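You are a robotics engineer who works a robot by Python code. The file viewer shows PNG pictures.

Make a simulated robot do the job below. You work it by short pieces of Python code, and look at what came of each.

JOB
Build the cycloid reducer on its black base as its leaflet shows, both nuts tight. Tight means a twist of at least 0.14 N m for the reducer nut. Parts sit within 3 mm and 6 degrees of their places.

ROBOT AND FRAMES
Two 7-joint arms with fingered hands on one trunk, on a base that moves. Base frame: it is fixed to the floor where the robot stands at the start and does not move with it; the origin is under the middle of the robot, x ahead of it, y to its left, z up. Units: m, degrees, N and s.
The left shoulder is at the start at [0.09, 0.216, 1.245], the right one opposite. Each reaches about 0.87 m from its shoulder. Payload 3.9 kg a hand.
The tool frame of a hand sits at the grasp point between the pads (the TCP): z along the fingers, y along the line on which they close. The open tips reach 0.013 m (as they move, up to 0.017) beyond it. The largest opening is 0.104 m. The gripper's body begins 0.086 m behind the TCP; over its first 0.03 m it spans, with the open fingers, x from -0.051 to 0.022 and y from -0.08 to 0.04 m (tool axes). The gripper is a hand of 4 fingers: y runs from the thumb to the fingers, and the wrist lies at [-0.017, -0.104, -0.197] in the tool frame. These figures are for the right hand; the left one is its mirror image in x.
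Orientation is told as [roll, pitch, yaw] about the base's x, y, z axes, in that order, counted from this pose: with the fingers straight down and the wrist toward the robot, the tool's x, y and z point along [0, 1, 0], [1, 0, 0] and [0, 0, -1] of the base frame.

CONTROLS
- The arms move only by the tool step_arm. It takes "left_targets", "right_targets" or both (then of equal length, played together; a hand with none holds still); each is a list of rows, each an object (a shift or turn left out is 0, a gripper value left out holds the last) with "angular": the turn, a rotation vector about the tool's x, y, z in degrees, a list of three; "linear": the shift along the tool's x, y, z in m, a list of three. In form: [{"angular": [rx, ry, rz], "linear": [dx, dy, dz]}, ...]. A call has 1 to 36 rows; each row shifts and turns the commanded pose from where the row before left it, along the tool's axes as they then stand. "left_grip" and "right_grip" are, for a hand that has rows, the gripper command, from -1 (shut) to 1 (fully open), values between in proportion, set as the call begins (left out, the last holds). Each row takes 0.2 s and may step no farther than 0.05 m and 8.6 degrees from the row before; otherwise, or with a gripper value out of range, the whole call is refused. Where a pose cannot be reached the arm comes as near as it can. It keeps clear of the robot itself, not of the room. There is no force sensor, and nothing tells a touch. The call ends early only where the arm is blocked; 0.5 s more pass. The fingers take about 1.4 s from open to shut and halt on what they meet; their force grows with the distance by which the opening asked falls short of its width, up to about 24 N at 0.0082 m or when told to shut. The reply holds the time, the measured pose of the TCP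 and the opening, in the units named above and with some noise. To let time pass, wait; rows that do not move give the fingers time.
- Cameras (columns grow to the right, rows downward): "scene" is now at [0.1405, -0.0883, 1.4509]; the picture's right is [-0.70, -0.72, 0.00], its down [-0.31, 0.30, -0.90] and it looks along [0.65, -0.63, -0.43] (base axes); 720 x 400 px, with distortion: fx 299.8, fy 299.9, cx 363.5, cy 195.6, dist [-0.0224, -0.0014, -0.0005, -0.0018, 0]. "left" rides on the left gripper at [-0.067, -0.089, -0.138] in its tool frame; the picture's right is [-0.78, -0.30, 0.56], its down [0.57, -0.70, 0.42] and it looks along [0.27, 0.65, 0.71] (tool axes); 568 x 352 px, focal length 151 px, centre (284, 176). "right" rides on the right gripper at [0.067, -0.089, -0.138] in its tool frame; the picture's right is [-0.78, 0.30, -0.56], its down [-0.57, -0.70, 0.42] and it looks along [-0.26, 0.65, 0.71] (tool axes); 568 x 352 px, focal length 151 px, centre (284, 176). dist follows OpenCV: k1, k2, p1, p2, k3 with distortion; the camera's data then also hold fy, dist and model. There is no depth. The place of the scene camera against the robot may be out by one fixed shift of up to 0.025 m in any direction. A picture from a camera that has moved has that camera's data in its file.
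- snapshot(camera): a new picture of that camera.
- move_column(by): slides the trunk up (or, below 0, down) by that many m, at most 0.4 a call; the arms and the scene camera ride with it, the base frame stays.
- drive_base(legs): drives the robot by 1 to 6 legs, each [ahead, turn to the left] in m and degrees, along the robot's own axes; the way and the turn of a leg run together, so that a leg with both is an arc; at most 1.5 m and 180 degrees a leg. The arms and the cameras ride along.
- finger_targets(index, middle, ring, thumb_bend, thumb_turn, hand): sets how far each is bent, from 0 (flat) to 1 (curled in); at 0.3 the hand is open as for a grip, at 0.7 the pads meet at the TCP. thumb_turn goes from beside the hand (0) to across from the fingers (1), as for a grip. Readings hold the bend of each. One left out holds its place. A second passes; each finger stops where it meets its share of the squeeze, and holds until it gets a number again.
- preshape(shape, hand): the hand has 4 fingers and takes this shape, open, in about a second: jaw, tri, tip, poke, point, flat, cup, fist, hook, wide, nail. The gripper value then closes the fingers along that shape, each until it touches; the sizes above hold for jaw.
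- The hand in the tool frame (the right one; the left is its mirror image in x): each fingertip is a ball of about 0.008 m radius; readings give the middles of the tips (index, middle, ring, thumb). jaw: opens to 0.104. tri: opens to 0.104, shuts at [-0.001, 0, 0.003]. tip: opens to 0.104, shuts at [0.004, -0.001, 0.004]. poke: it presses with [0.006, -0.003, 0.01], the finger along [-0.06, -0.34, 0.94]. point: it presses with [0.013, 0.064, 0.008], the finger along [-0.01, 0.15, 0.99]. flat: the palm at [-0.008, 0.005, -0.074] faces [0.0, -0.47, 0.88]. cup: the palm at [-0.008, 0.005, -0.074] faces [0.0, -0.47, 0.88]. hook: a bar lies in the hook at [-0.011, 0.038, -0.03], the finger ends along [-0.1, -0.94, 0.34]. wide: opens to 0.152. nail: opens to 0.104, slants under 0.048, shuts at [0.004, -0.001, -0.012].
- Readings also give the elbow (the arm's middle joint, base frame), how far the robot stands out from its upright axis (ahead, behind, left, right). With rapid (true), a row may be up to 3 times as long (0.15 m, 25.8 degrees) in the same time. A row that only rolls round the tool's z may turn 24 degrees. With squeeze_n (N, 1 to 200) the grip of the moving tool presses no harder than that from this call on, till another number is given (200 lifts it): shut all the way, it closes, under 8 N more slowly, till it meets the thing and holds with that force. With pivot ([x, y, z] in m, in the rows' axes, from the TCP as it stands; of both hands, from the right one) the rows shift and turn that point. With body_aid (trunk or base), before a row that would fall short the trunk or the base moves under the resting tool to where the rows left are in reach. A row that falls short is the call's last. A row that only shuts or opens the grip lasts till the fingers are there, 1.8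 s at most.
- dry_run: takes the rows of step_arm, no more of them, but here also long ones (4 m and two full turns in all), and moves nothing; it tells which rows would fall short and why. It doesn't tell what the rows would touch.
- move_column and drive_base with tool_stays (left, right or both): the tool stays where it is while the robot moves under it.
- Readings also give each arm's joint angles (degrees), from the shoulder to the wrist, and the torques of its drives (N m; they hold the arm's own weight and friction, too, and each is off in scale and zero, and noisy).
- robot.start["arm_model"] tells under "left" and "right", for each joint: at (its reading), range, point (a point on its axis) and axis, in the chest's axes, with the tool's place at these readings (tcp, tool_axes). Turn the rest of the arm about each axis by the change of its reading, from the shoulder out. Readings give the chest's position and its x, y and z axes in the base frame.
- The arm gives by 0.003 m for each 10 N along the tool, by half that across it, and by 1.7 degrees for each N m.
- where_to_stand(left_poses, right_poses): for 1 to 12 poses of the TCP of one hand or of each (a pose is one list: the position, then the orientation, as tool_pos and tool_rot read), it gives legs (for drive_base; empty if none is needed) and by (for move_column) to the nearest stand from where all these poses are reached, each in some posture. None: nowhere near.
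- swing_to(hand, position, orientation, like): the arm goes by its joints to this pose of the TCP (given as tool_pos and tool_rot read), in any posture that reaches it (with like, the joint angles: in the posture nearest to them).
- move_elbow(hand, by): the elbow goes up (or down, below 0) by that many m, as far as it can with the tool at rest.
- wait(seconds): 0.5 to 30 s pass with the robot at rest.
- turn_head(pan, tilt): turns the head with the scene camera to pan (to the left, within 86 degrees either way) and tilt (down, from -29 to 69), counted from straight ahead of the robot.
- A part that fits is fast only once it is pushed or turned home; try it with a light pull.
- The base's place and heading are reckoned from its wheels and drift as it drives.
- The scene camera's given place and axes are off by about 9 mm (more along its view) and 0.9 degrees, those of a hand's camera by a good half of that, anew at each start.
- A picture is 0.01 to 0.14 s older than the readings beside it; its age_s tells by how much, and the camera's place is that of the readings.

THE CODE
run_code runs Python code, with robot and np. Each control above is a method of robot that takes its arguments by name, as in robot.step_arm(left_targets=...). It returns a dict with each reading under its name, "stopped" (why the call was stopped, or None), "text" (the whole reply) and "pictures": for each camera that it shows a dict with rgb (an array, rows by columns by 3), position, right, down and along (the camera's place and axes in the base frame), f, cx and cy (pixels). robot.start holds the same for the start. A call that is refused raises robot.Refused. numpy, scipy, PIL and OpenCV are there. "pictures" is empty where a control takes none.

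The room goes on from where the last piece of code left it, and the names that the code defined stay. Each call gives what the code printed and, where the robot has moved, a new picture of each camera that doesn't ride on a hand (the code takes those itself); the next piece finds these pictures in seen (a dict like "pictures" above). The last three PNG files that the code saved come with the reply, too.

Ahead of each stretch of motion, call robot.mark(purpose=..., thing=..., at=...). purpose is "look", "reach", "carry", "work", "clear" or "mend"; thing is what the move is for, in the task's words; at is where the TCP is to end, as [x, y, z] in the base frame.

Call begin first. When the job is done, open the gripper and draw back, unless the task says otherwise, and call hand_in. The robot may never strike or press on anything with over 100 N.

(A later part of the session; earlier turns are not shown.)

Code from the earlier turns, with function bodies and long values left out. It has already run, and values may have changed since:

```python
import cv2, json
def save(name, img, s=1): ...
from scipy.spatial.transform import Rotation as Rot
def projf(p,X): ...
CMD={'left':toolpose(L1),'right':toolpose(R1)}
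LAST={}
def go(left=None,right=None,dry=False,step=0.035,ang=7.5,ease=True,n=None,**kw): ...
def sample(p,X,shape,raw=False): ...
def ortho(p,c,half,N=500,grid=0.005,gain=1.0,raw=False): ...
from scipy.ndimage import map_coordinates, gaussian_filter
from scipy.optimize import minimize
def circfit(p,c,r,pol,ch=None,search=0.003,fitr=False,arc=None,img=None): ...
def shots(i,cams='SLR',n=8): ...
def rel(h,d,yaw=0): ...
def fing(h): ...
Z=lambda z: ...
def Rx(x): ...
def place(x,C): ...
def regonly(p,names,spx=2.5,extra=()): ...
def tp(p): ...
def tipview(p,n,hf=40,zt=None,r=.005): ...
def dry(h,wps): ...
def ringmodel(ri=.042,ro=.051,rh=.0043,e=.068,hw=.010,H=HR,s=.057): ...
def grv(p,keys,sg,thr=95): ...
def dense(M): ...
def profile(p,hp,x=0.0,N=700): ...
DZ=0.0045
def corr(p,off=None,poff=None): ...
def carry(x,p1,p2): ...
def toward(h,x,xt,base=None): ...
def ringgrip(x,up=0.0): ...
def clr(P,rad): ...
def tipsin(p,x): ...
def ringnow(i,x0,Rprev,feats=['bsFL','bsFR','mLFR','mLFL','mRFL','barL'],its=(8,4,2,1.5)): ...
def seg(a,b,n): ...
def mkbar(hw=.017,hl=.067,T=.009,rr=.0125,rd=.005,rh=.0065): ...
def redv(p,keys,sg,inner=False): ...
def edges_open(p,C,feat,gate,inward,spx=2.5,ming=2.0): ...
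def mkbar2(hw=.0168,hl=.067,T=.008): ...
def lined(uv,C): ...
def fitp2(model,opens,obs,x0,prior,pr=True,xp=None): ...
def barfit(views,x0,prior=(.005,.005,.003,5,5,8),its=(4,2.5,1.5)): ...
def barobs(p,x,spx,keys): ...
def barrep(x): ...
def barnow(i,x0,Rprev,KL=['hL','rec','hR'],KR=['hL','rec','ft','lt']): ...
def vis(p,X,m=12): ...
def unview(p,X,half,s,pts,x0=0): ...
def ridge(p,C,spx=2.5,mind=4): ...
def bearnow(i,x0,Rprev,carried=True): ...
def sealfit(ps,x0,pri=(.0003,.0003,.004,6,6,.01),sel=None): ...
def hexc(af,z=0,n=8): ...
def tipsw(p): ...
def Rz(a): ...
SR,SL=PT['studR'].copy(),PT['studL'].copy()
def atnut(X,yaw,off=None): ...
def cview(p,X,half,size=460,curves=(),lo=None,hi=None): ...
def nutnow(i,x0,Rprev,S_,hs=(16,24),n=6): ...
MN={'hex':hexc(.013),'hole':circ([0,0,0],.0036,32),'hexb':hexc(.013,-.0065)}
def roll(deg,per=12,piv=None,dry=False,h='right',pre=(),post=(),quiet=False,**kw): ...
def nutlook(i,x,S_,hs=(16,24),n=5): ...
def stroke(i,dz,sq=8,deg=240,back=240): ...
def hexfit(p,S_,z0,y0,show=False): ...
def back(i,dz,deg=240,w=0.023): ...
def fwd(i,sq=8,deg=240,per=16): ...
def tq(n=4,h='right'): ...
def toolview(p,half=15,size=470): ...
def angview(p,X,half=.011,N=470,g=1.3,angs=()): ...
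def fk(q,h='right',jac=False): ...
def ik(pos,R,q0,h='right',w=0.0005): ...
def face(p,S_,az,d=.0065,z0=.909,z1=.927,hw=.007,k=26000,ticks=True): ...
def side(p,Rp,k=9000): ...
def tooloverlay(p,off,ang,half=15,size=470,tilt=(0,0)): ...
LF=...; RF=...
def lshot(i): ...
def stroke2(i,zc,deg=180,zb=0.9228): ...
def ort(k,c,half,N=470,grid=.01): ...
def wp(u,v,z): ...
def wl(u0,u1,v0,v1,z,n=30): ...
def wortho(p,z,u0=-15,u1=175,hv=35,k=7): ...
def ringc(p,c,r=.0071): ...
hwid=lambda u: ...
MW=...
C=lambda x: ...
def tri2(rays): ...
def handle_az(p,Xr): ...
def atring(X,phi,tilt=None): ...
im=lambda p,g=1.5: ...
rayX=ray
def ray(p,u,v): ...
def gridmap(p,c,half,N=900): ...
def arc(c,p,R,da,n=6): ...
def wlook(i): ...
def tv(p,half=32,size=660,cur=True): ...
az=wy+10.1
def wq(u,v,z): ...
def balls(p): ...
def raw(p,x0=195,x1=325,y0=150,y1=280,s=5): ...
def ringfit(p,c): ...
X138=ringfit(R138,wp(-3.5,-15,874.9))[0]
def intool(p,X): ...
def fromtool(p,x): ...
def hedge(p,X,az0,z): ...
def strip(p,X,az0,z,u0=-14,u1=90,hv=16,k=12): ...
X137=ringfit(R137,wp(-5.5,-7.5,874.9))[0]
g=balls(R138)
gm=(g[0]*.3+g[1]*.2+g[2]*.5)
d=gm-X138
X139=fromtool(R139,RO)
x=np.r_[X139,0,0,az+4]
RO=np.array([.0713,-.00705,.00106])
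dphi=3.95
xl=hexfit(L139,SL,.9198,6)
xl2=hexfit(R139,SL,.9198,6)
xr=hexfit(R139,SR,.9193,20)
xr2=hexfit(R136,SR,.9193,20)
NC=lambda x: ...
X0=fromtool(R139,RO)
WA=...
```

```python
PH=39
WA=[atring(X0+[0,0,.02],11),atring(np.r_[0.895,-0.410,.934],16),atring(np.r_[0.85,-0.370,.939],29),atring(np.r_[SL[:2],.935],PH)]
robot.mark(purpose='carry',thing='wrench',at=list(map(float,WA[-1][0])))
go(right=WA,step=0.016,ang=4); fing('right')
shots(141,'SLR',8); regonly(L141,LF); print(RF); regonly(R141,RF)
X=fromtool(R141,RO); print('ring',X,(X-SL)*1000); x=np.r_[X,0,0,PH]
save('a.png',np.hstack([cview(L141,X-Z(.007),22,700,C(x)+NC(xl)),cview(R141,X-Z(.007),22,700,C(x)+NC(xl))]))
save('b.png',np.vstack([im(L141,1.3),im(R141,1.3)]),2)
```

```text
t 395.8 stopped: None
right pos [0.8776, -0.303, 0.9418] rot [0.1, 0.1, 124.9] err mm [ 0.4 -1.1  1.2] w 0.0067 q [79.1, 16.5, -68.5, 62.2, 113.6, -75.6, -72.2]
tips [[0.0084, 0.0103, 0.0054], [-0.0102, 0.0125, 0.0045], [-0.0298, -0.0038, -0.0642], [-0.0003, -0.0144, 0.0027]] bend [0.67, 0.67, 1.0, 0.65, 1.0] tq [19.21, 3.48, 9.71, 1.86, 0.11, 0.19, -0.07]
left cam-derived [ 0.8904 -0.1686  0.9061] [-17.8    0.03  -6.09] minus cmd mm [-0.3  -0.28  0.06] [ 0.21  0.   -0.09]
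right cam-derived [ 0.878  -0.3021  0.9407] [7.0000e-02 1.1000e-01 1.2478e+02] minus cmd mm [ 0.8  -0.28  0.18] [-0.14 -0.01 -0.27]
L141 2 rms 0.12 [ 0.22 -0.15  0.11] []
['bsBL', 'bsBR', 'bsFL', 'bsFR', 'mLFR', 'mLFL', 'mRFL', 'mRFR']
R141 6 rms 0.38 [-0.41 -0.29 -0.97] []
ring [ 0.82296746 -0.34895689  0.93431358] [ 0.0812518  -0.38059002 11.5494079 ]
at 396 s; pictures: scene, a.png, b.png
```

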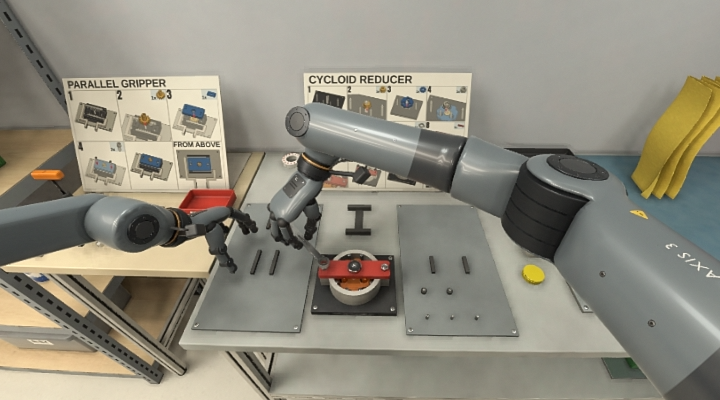

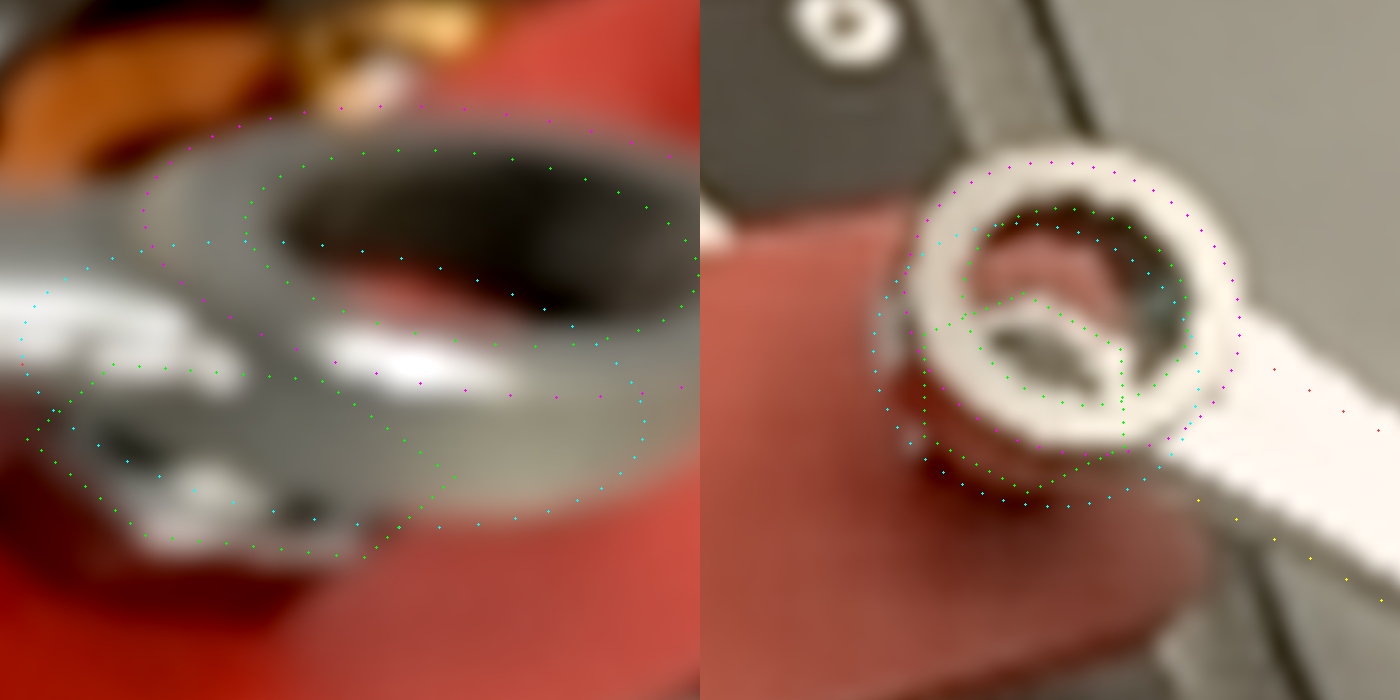

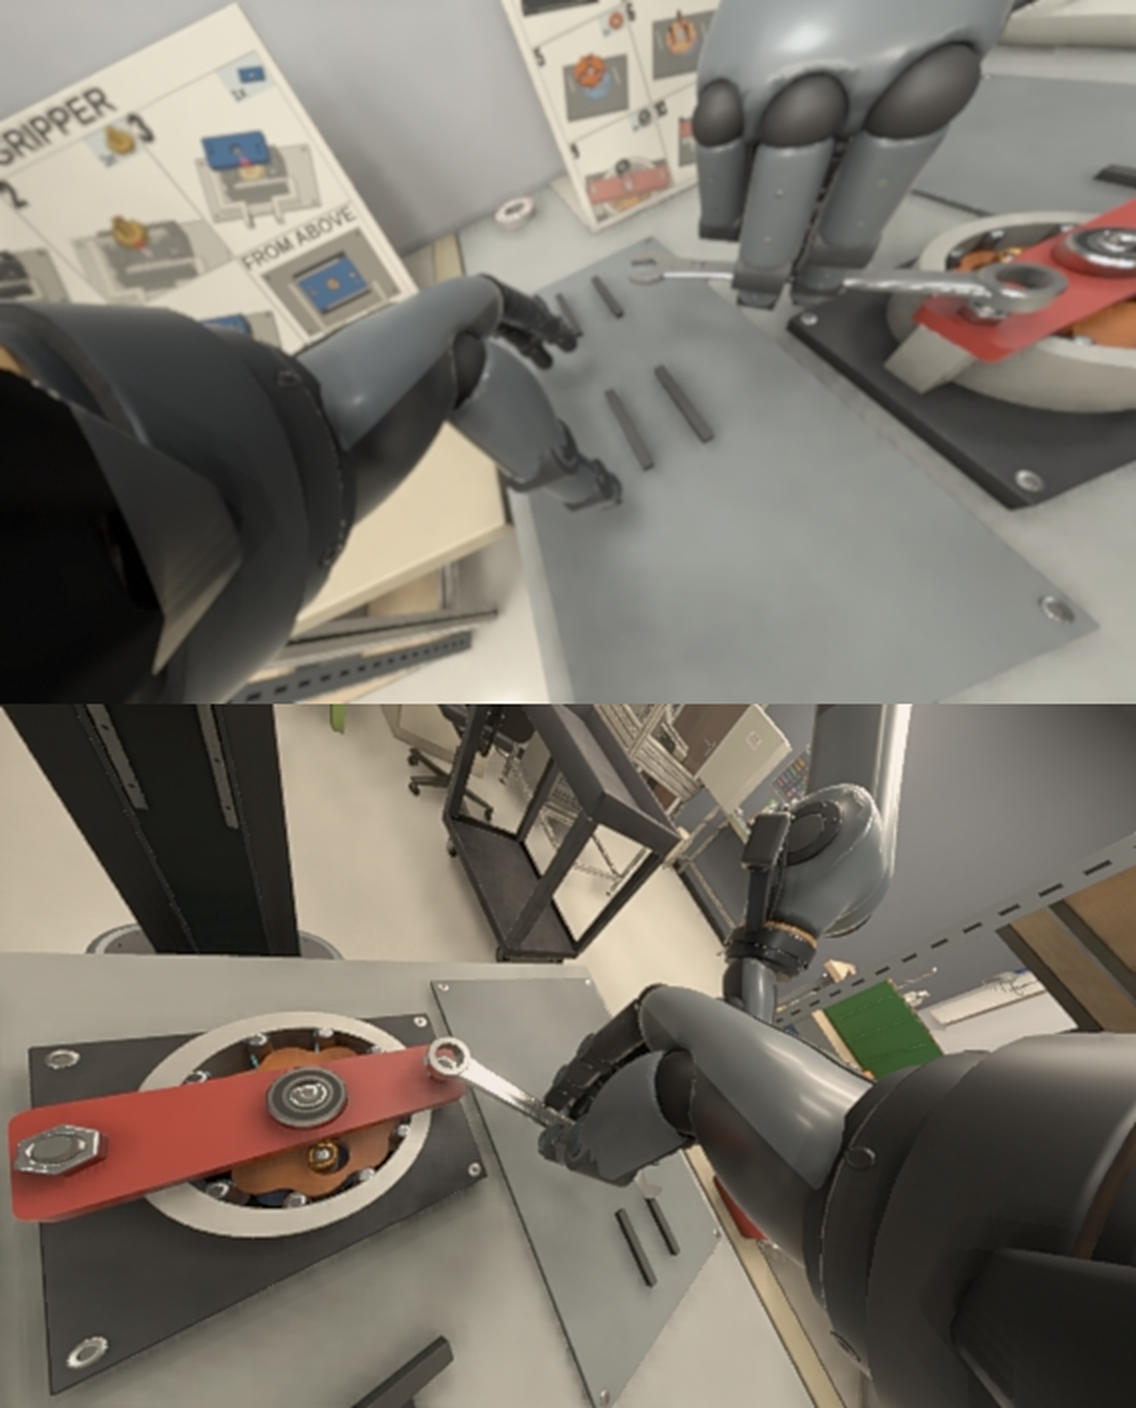

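```python
def ringL(p,X):
    g=np.sqrt(np.clip(p['f32'].min(2),0,255))*12
    return circfit(p,X,.0070,-1,search=.002,fitr=True,img=g)
def ring3(Lp,Rp,X,show=True,phi=0,nut=None):
    for it in range(2):
        a=ringfit(Rp,X); xr_=(a[0]+a[2])/2; l=ringL(Lp,X)
        X,res=tri2([rayX(Rp,xr_),rayX(Lp,l[0])])
    print('ring',(X*1000).round(2),'res',res,'r',np.round([a[1]*1000,a[3]*1000,l[1]*1000],2),'R in/out diff',((a[0]-a[2])*1000).round(2),'in tool',(intool(Rp,X)*1000).round(2))
    if show:
        x=np.r_[X,0,0,phi]; cv=C(x)[:3]+([place(nut,MN['hex'])] if nut is not None else [])
        save('a.png',np.vstack([np.hstack([cview(Lp,X-Z(.004),24,700,cv),cview(Rp,X-Z(.004),18,700,cv)]),np.hstack([cview(Lp,X-Z(.004),24,700),cview(Rp,X-Z(.004),18,700)])]))
    return X
X141=ring3(L141,R141,X,phi=PH,nut=xl); print((X141-SL)*1000, (xl[:3]-SL)*1000)
xr=hexfit(R141,SR,.9193,20)
save('b.png',np.hstack([cview(R141,xr[:3],30,700,NC(xr)),angview(R141,xr[:3],N=700,angs=[xr[5]])]))
```

```text
ring [ 822.39 -348.75  935.07] res [0.0, 0.0] r [ 7.18 10.23  6.68] R in/out diff [0.22 0.12 0.  ] in tool [71.66 -6.55  0.31]
[-0.49813502 -0.17590108 12.30101577] [-0.06824014  0.         -2.98049273]
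R141 top 915.92 flats 18.7 dx -1.68 score 81
at 396 s; pictures: a.png, b.png
```

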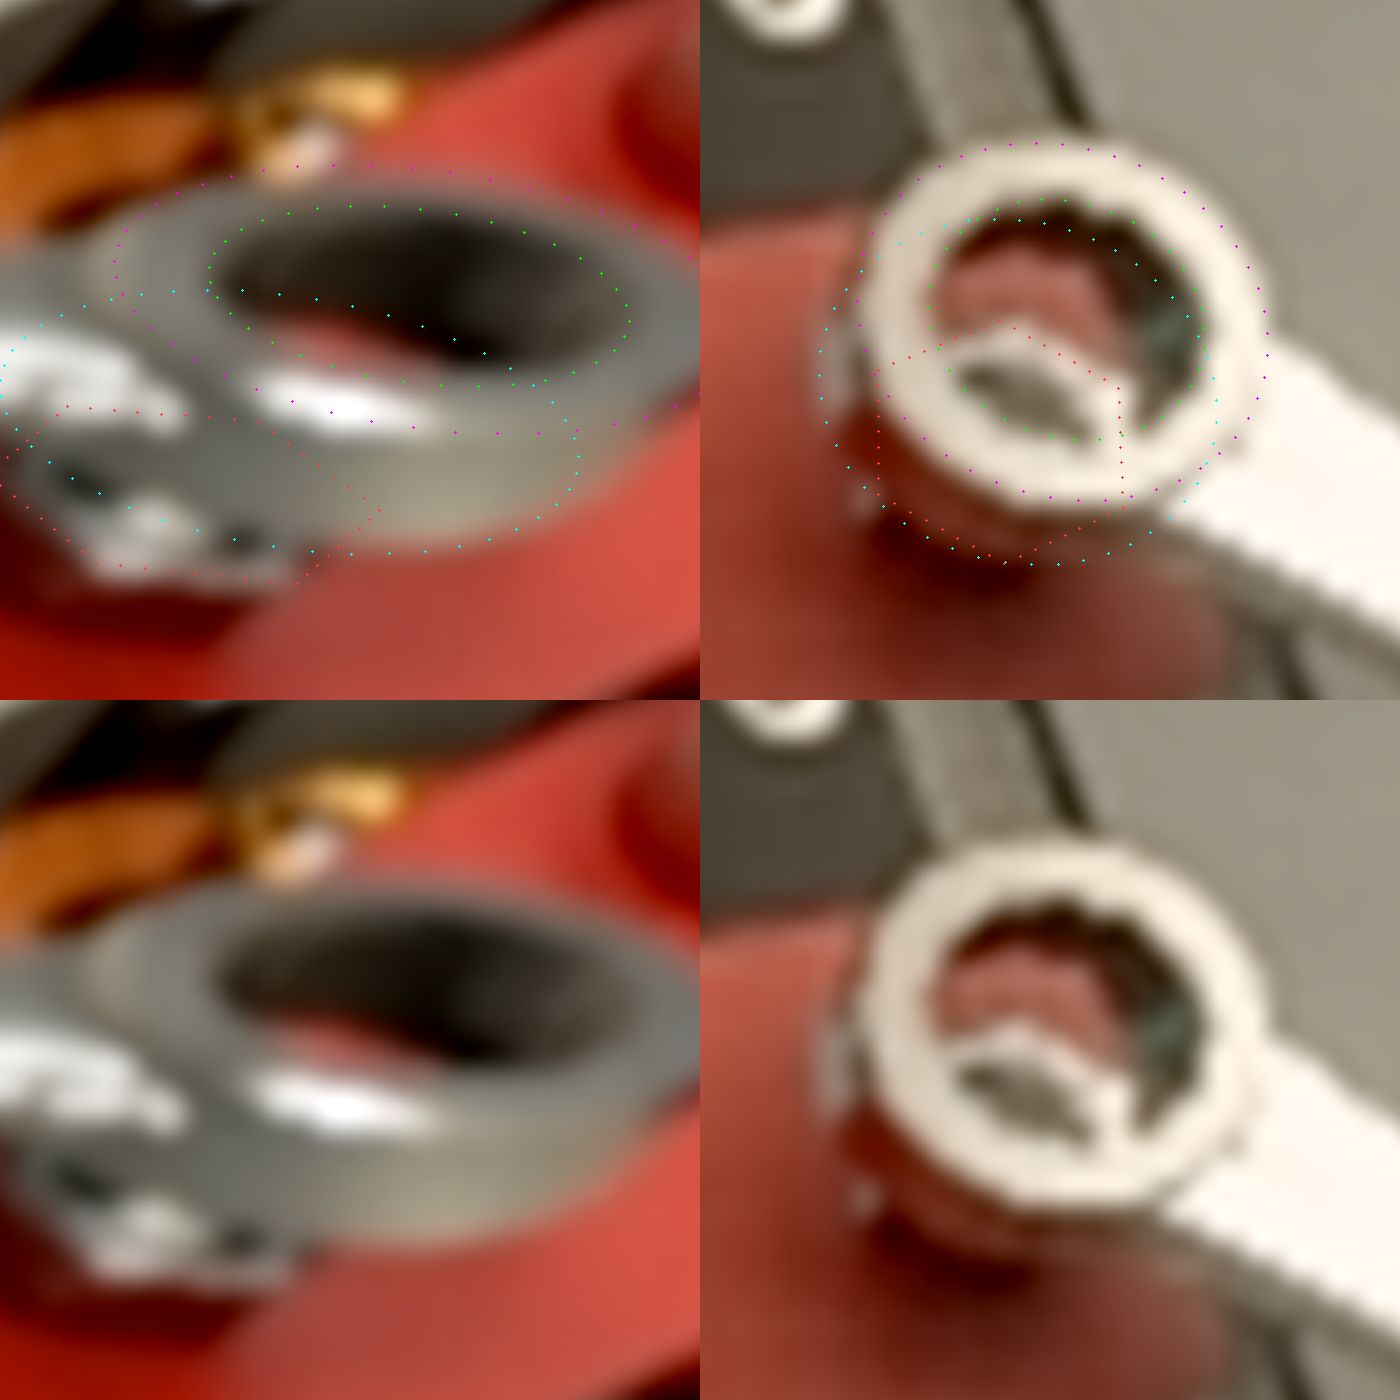

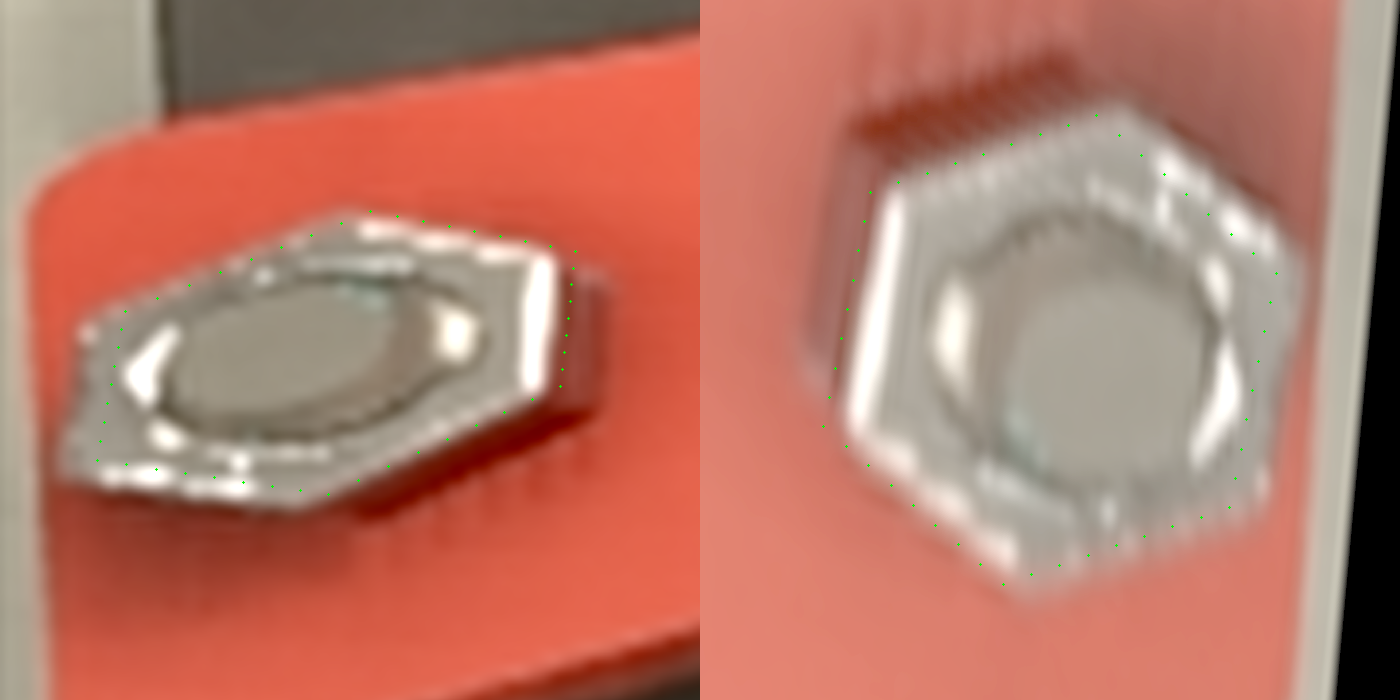

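```python
def toolortho(p,xt,half=.015,N=390):
    a_,A_=tp(p); t=(np.arange(N)+.5)/N*2*half-half; U,V=np.meshgrid(t,t)
    P=(a_-Z(DZ))+(xt+np.c_[-U.ravel(),-V.ravel(),0*U.ravel()])@A_.T
    I=np.clip(sample(p,P,(N,N),False),0,255); I=np.ascontiguousarray(((I/255)**.7*255).astype(np.uint8))
    for k in range(-12,13,2): cv2.circle(I,(N//2,int(N/2-k/1000/half*N/2)),2 if k%10==0 else 1,(0,255,0),-1)
    cv2.putText(I,p['name'],(4,16),0,.5,(255,255,0),1); return I
def intr(p,guess):
    a=ringfit(p,fromtool(p,guess)); return intool(p,(a[0]+a[2])/2)
T=[]
for p,g in ((R137,intool(R137,X137)),(R138,RO),(R140,RO),(R141,intool(R141,X141))):
    xt=intr(p,g); print(p['name'],(xt*1000).round(2)); T.append(toolortho(p,xt))
save('a.png',np.hstack(T))
save('b.png',np.hstack([tv(R140,26,700),tv(R141,26,700)]))
save('c.png',np.hstack([cview(S141,X141+[0.05,.04,0],32,700),cview(L141,X141+[0.055,.045,0],45,700)]))
```

```text
R137 [72.3   1.13  1.05]
R138 [71.51 -7.03  1.06]
R140 [71.38 -7.02  1.06]
R141 [71.66 -6.55  0.31]
at 396 s; pictures: a.png, b.png, c.png
```

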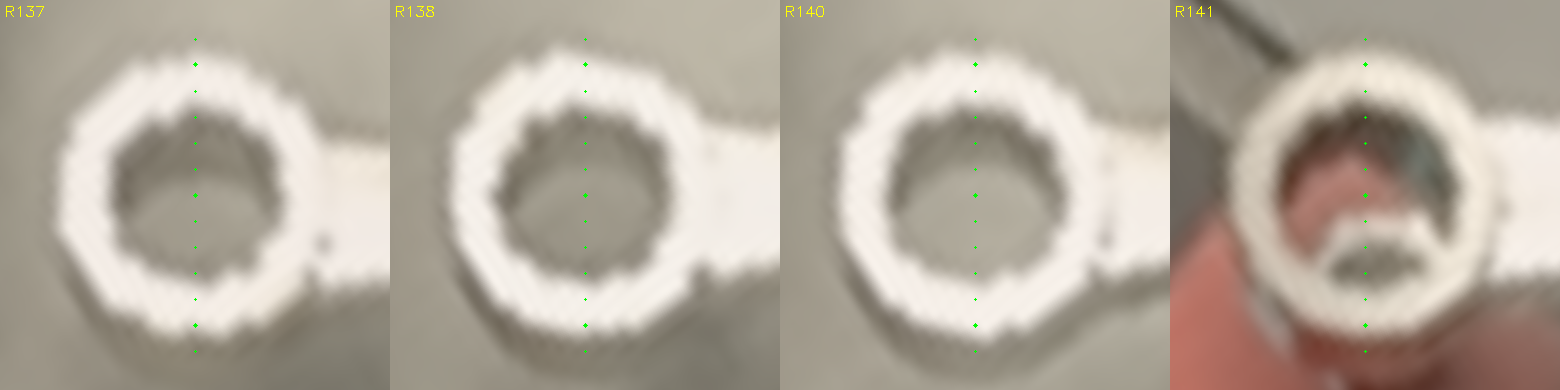

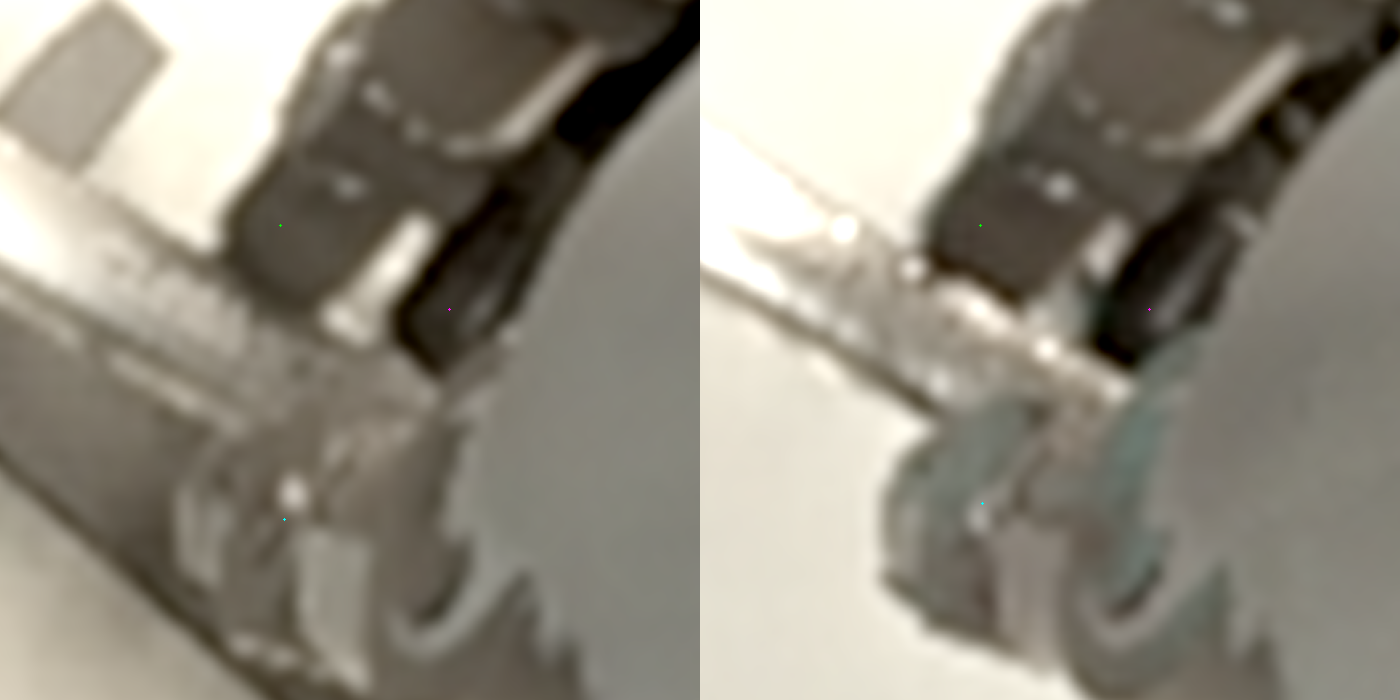

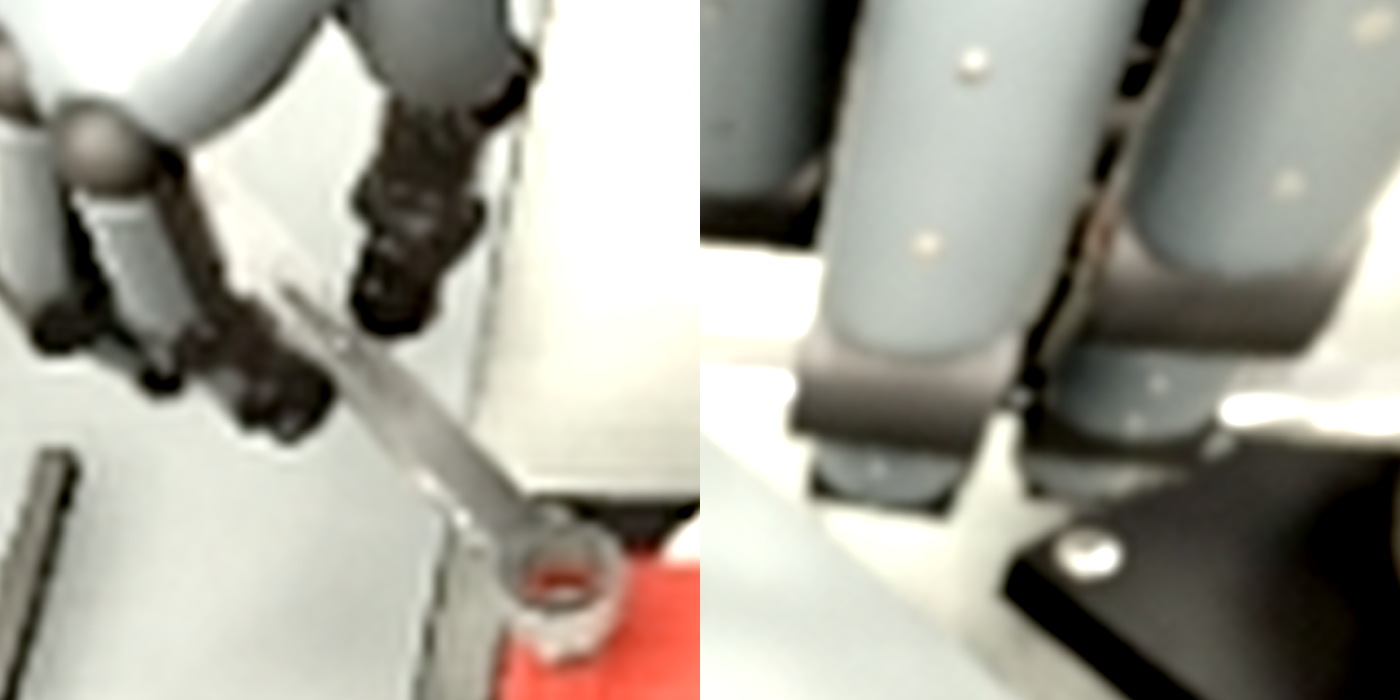

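```python
from scipy.ndimage import gaussian_filter
def Rwr(phi,rl,pt=0): return Rz(phi)@Rot.from_euler('xy',[rl,pt],degrees=True).as_matrix()
AA=np.radians(np.arange(0,360,7.5)); DD=np.c_[np.cos(AA),np.sin(AA),0*AA]
def warcs(p,X,R):
    o=corr(p)['position']; d=R.T@(o-X); h=d[:2]/np.linalg.norm(d[:2]); c=DD[:,:2]@h; nh=DD[:,0]<.72
    out=[(DD[nh&((c<.2)|(p['cam']=='right'))],.0104,0),(DD,.0071,0),(DD[c<-.72],.0071,-.009),(DD[nh&(c>.45)],.0104,-.009)]
    return out
def wscore(p,X,R,arcs):
    q=corr(p); I=p.setdefault('sq',np.sqrt(np.clip(p['f32'],0,255))); tot=0
    for k,(D,r,z) in enumerate(arcs):
        P=X+(D*r+[0,0,z])@R.T; uv=projf(q,P); t=projf(q,P+1e-4*np.c_[-D[:,1],D[:,0],0*D[:,0]]@R.T)-uv; n=np.c_[-t[:,1],t[:,0]]/np.linalg.norm(t,axis=1)[:,None]
        a,b=uv+.55*n,uv-.55*n; g=np.sqrt(sum((map_coordinates(I[...,c],[a[:,1],a[:,0]],order=1)-map_coordinates(I[...,c],[b[:,1],b[:,0]],order=1))**2 for c in range(3)))
        tot+=np.sqrt(g+.3).sum()*(1.5 if k>=2 else 1)
    return tot
def wfit(ps,X,phi,rl0=0,fixz=False):
    arcs=[warcs(p,X,Rwr(phi,rl0)) for p in ps]
    f=lambda v:-sum(wscore(p,X+v[:3]/1000*[1,1,0 if fixz else 1],Rwr(phi,v[3]),a) for p,a in zip(ps,arcs))
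    best=min((minimize(f,[0,0,0,r],method='Nelder-Mead',options={'initial_simplex':np.r_[[[0,0,0,r]],np.array([0,0,0,r])+np.diag([.3,.3,.3,2])],'xatol':.01,'fatol':.005}) for r in (rl0-4,rl0,rl0+4)),key=lambda s:s.fun)
    return X+best.x[:3]/1000*[1,1,0 if fixz else 1],best.x[3],-best.fun
def wcur(p,X,phi,rl):
    R=Rwr(phi,rl); return [X+(D*r+[0,0,z])@R.T for D,r,z in warcs(p,X,R)]
for ps,Xg,ph,fz in(([R137],X137,5.9,True),([R138],X138,9.85,True),([R140],fromtool(R140,RO),9.85,True),([R141],X141,39,True),([L141],X141,39,True),([L141,R141],X141,39,False)):
    Xf,rl,sc=wfit(ps,Xg,ph,3,fz); print([p['name'] for p in ps],(Xf*1000).round(2),round(rl,1),round(sc))
save('a.png',np.hstack([cview(L141,Xf-Z(.003),24,700,wcur(L141,Xf,39,rl)),cview(R141,Xf-Z(.003),16,700,wcur(R141,Xf,39,rl))]))
```

```text
['R137'] [ 911.72 -419.5   874.9 ] -0.2 230
['R138'] [ 913.29 -427.42  874.9 ] 1.6 238
['R140'] [ 914.15 -426.84  885.04] 2.2 245
['R141'] [ 822.47 -348.64  935.07] 3.4 250
['L141'] [ 822.68 -349.7   935.07] 1.5 140
['L141', 'R141'] [ 822.64 -348.9   935.64] 2.7 388
at 396 s; pictures: a.png
```

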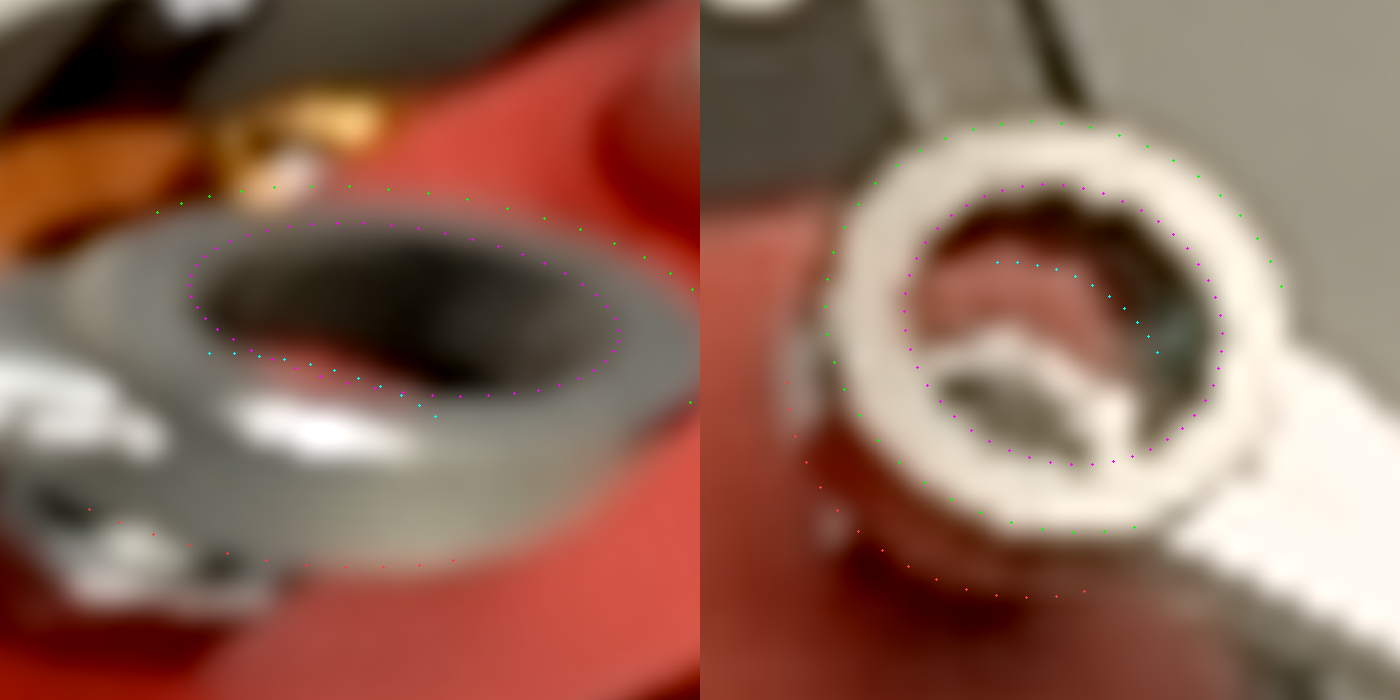

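```python
def wmove(X,Xt,phi,drl=0,dphi_=0,dpt=0,base=None):
    """hand pose that takes the ring from X (measured) to Xt, rolls it by drl about the handle, turns by dphi_"""
    dR=Rz(dphi_)@Rz(phi)@Rot.from_euler('xy',[drl,dpt],degrees=True).as_matrix()@Rz(-phi); p,R=base or CMD['right']
    return (np.array(Xt)+Z(DZ)+dR@(p-Z(DZ)-np.array(X)),dR@R)
NL=np.r_[SL[0]-.00005,SL[1],0.9198]
Xm=(Xf+X141)/2
T_=wmove(Xm,NL+Z(.0098),39,-3)
robot.mark(purpose='work',thing='left nut',at=list(map(float,T_[0])))
go(right=[T_],n=3); fing('right')
def wshot(i,Xg,phi,N,rl0=0,L=True,nut=None):
    ps=shots(i,'LR' if L else 'R',8)
    if L: regonly(ps[0],LF)
    regonly(ps[-1],RF)
    Xf,rl,sc=wfit(ps,Xg,phi,rl0,not L); print('ring-nut mm',((Xf-N)*1000).round(2),'roll',round(rl,1),'score',round(sc),'in tool',(intool(ps[-1],Xf)*1000).round(2))
    nc=[place(nut,MN['hex'])] if nut is not None else []
    hs={'left':24,'right':15}
    save('a.png',np.vstack([np.hstack([cview(p,Xf-Z(.005),hs[p['cam']],700,wcur(p,Xf,phi,rl)+nc) for p in ps]),np.hstack([cview(p,Xf-Z(.005),hs[p['cam']],700) for p in ps])]))
    return Xf,rl
X142,rl=wshot(142,NL+Z(.0098),39,NL,nut=xl); ring3(L142,R142,X142,show=False)
```

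```text
t 396.8 stopped: None
right pos [0.8781, -0.303, 0.9343] rot [-0.2, 3.2, 124.9] err mm [ 0.6 -1.4 -0.4] w 0.0067 q [79.6, 16.3, -70.1, 63.4, 111.4, -74.5, -70.6]
tips [[0.0084, 0.0103, 0.0054], [-0.0102, 0.0125, 0.0045], [-0.0298, -0.0038, -0.0642], [-0.0003, -0.0144, 0.0027]] bend [0.67, 0.67, 1.0, 0.65, 1.0] tq [18.74, 3.15, 9.57, 1.8, -0.16, 0.26, -0.08]
left cam-derived [ 0.8904 -0.1684  0.9061] [-17.8    0.03  -6.09] minus cmd mm [-0.3  -0.09  0.05] [ 0.2   0.   -0.09]
right cam-derived [ 0.8792 -0.3037  0.9339] [ -0.3    3.12 124.74] minus cmd mm [ 1.71 -2.1  -0.76] [-0.05 -0.15 -0.3 ]
L142 2 rms 0.17 [ 0.29 -0.13  0.14] []
R142 6 rms 0.28 [-0.93  0.91 -0.58] []
ring-nut mm [ 0.47 -0.45  9.88] roll 0.7 score 453 in tool [71.45 -6.85 -0.76]
ring [ 823.27 -349.06  929.55] res [0.05, 0.05] r [ 6.95 10.27  6.9 ] R in/out diff [ 0.25 -0.11  0.  ] in tool [71.5  -6.85 -0.63]
at 397 s; pictures: scene, a.png
```

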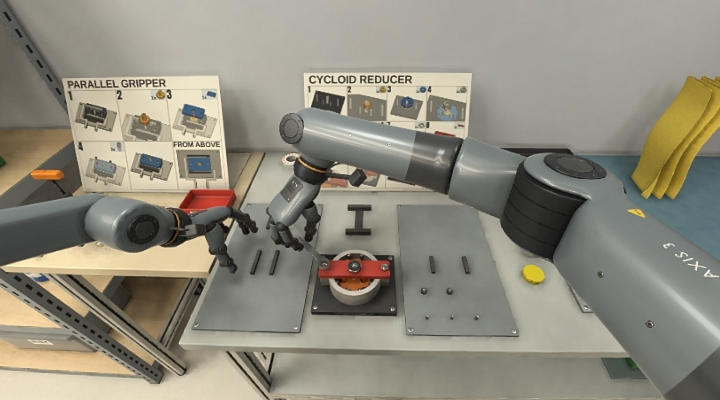

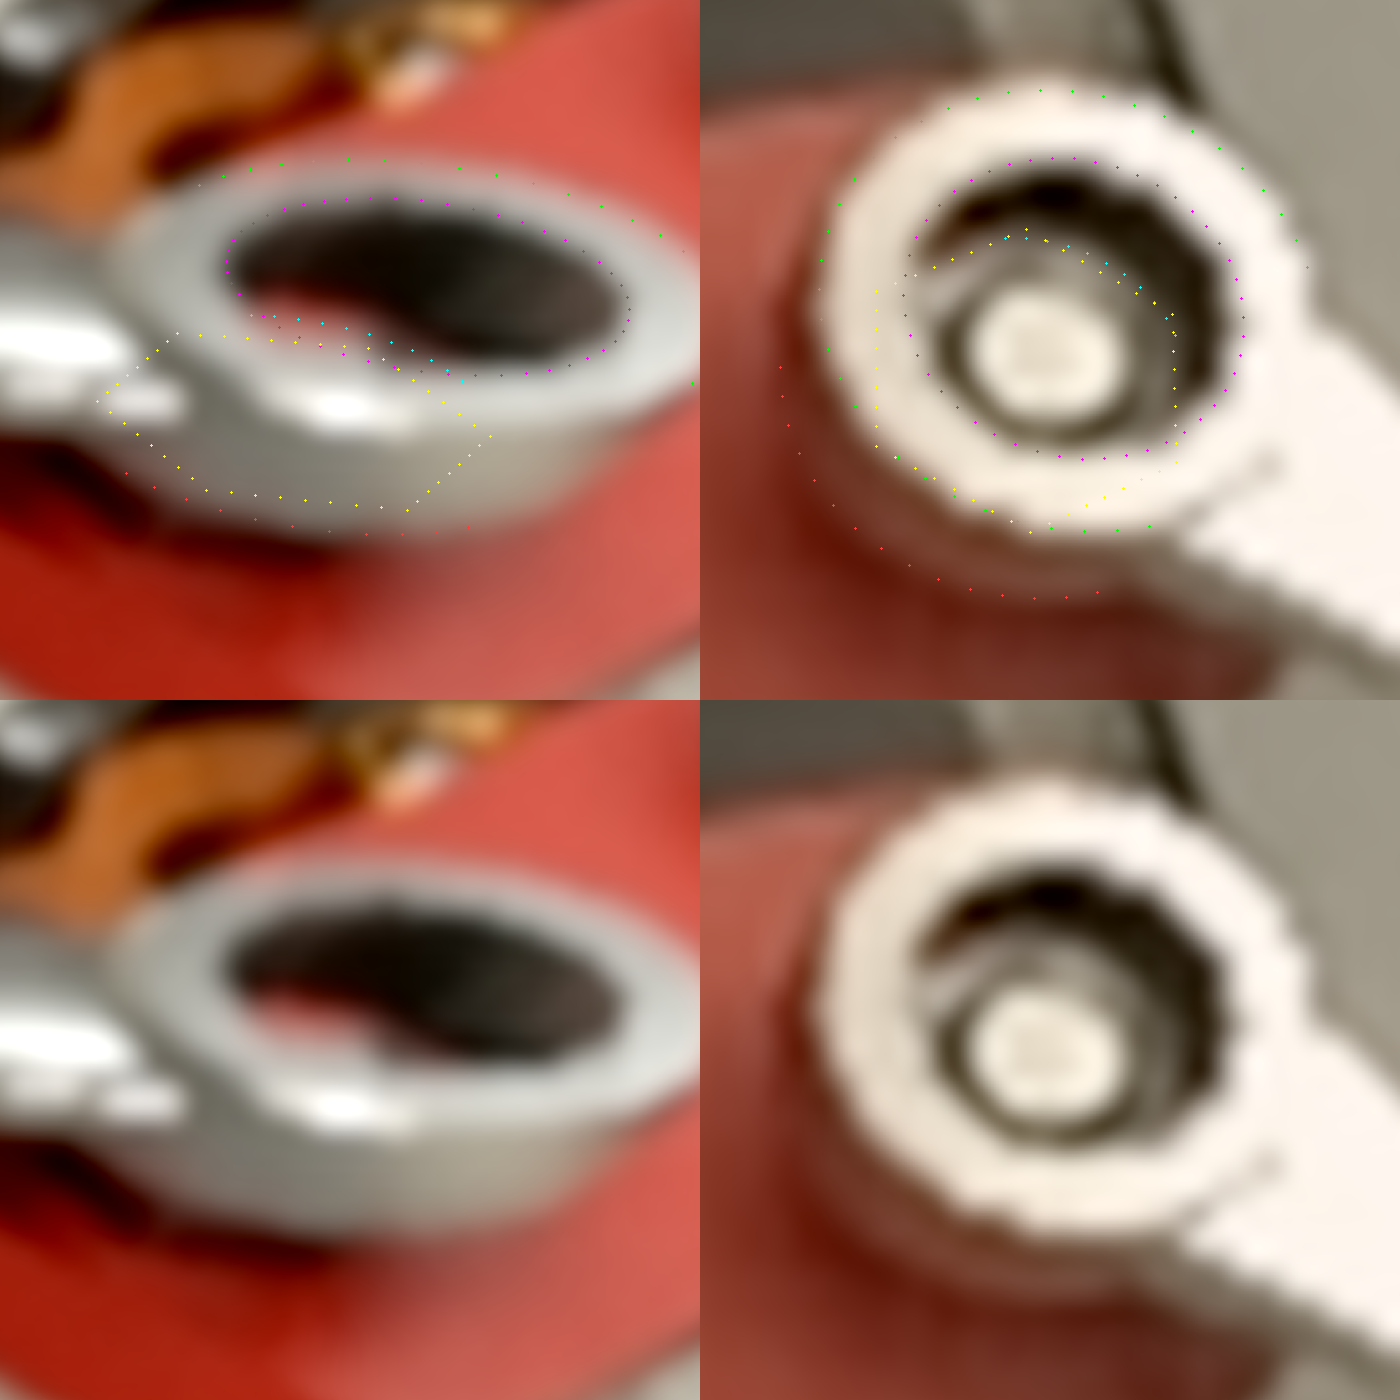

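```python
def stud(p,S_): 
    c,r,s=circfit(p,S_,.0034,+1,search=.0012,fitr=True); return c,r,s
c,r,s=stud(R142,SL); print((c-SL)*1000,r,s, 'ring - stud',(X142-c)*1000)
save('a.png',np.hstack([ortho(R142,SL,.012,700,.002),ortho(R142,X142,.012,700,.002)]))
```

```text
[-0.06104066  0.18425904  0.        ] 0.003033689722731572 7.4841742515563965 ring - stud [ 0.48240349 -0.63184344  6.92063639]
at 397 s; pictures: a.png
```

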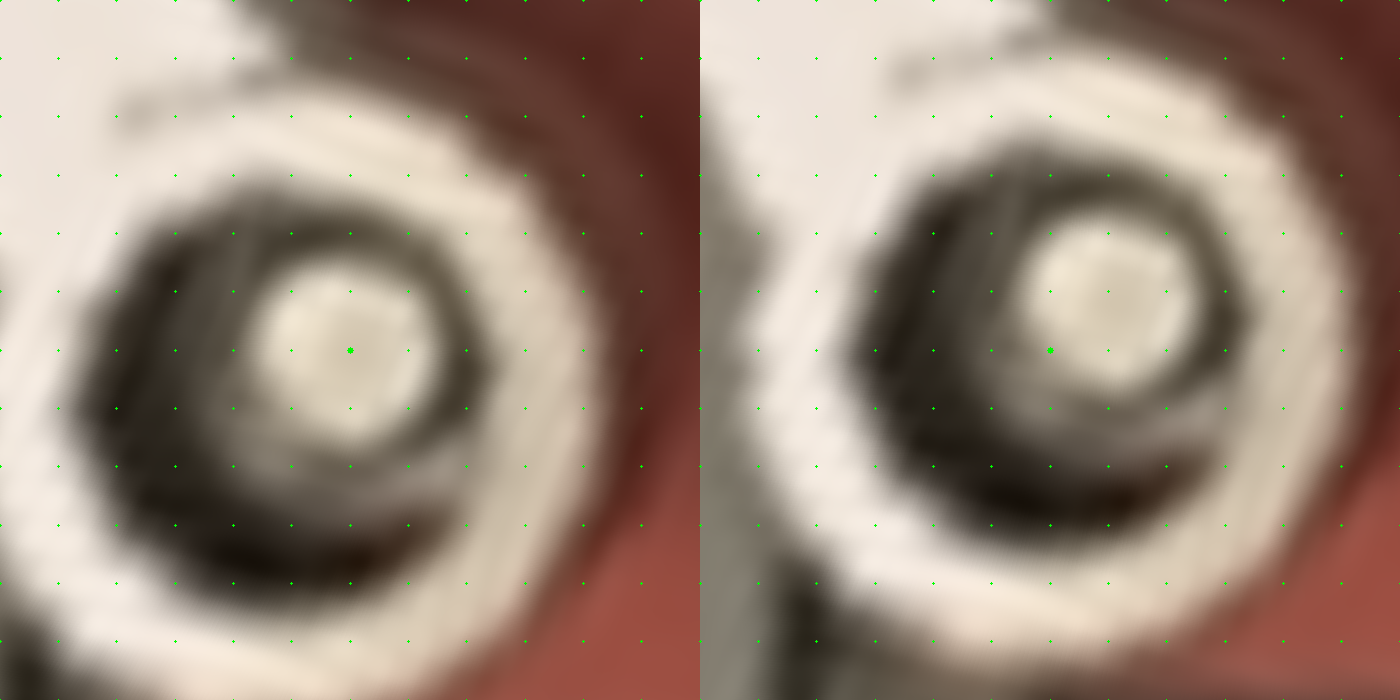

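```python
go(right=[rel('right',[-.0006,.0007,-.0003]),rel('right',[-.0006,.0007,-.003])],n=3,ease=False); fing('right')
X143,rl=wshot(143,NL+Z(.0075),39,NL,nut=xl); ring3(L143,R143,X143,show=False)
c,r,s=stud(R143,SL); print((c-SL)*1000,r,s, 'ring - stud',(X143-c)*1000)
```

```text
t 397.8 stopped: None
right pos [0.8774, -0.3018, 0.9319] rot [-0.2, 3.1, 124.8] err mm [ 0.5 -0.9  0.2] w 0.006 q [79.4, 16.1, -70.2, 63.4, 111.2, -74.3, -70.6]
tips [[0.0068, 0.0053, 0.0034], [-0.0114, 0.0089, 0.0032], [-0.0298, -0.0038, -0.0642], [0.0016, -0.008, 0.0019]] bend [0.71, 0.7, 1.0, 0.66, 1.0] tq [19.11, 3.58, 9.42, 1.86, -0.12, 0.15, -0.1]
left cam-derived [ 0.8902 -0.1686  0.9062] [-1.779e+01  1.000e-02 -6.090e+00] minus cmd mm [-0.47 -0.27  0.18] [ 0.21 -0.01 -0.09]
right cam-derived [ 0.8786 -0.3016  0.9305] [ -0.31   3.04 124.75] minus cmd mm [ 1.71 -0.72 -1.24] [ 0.02 -0.11 -0.29]
L143 2 rms 0.3 [ 0.33 -0.1   0.2 ] []
R143 6 rms 0.3 [-1.28 -0.56 -0.08] []
ring-nut mm [-0.35  0.49  6.62] roll 5.5 score 276 in tool [71.04 -6.49 -0.59]
ring [ 820.06 -349.88  923.79] res [0.31, 0.31] r [ 6.84 10.02  7.96] R in/out diff [ 0.91 -0.72  0.  ] in tool [74.07 -6.43  2.03]
[ 0.24758224 -0.42229402  0.        ] 0.002674649609319749 5.8992133140563965 ring - stud [-0.64525613  0.90752272  3.65378409]
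at 398 s; pictures: scene, a.png
```

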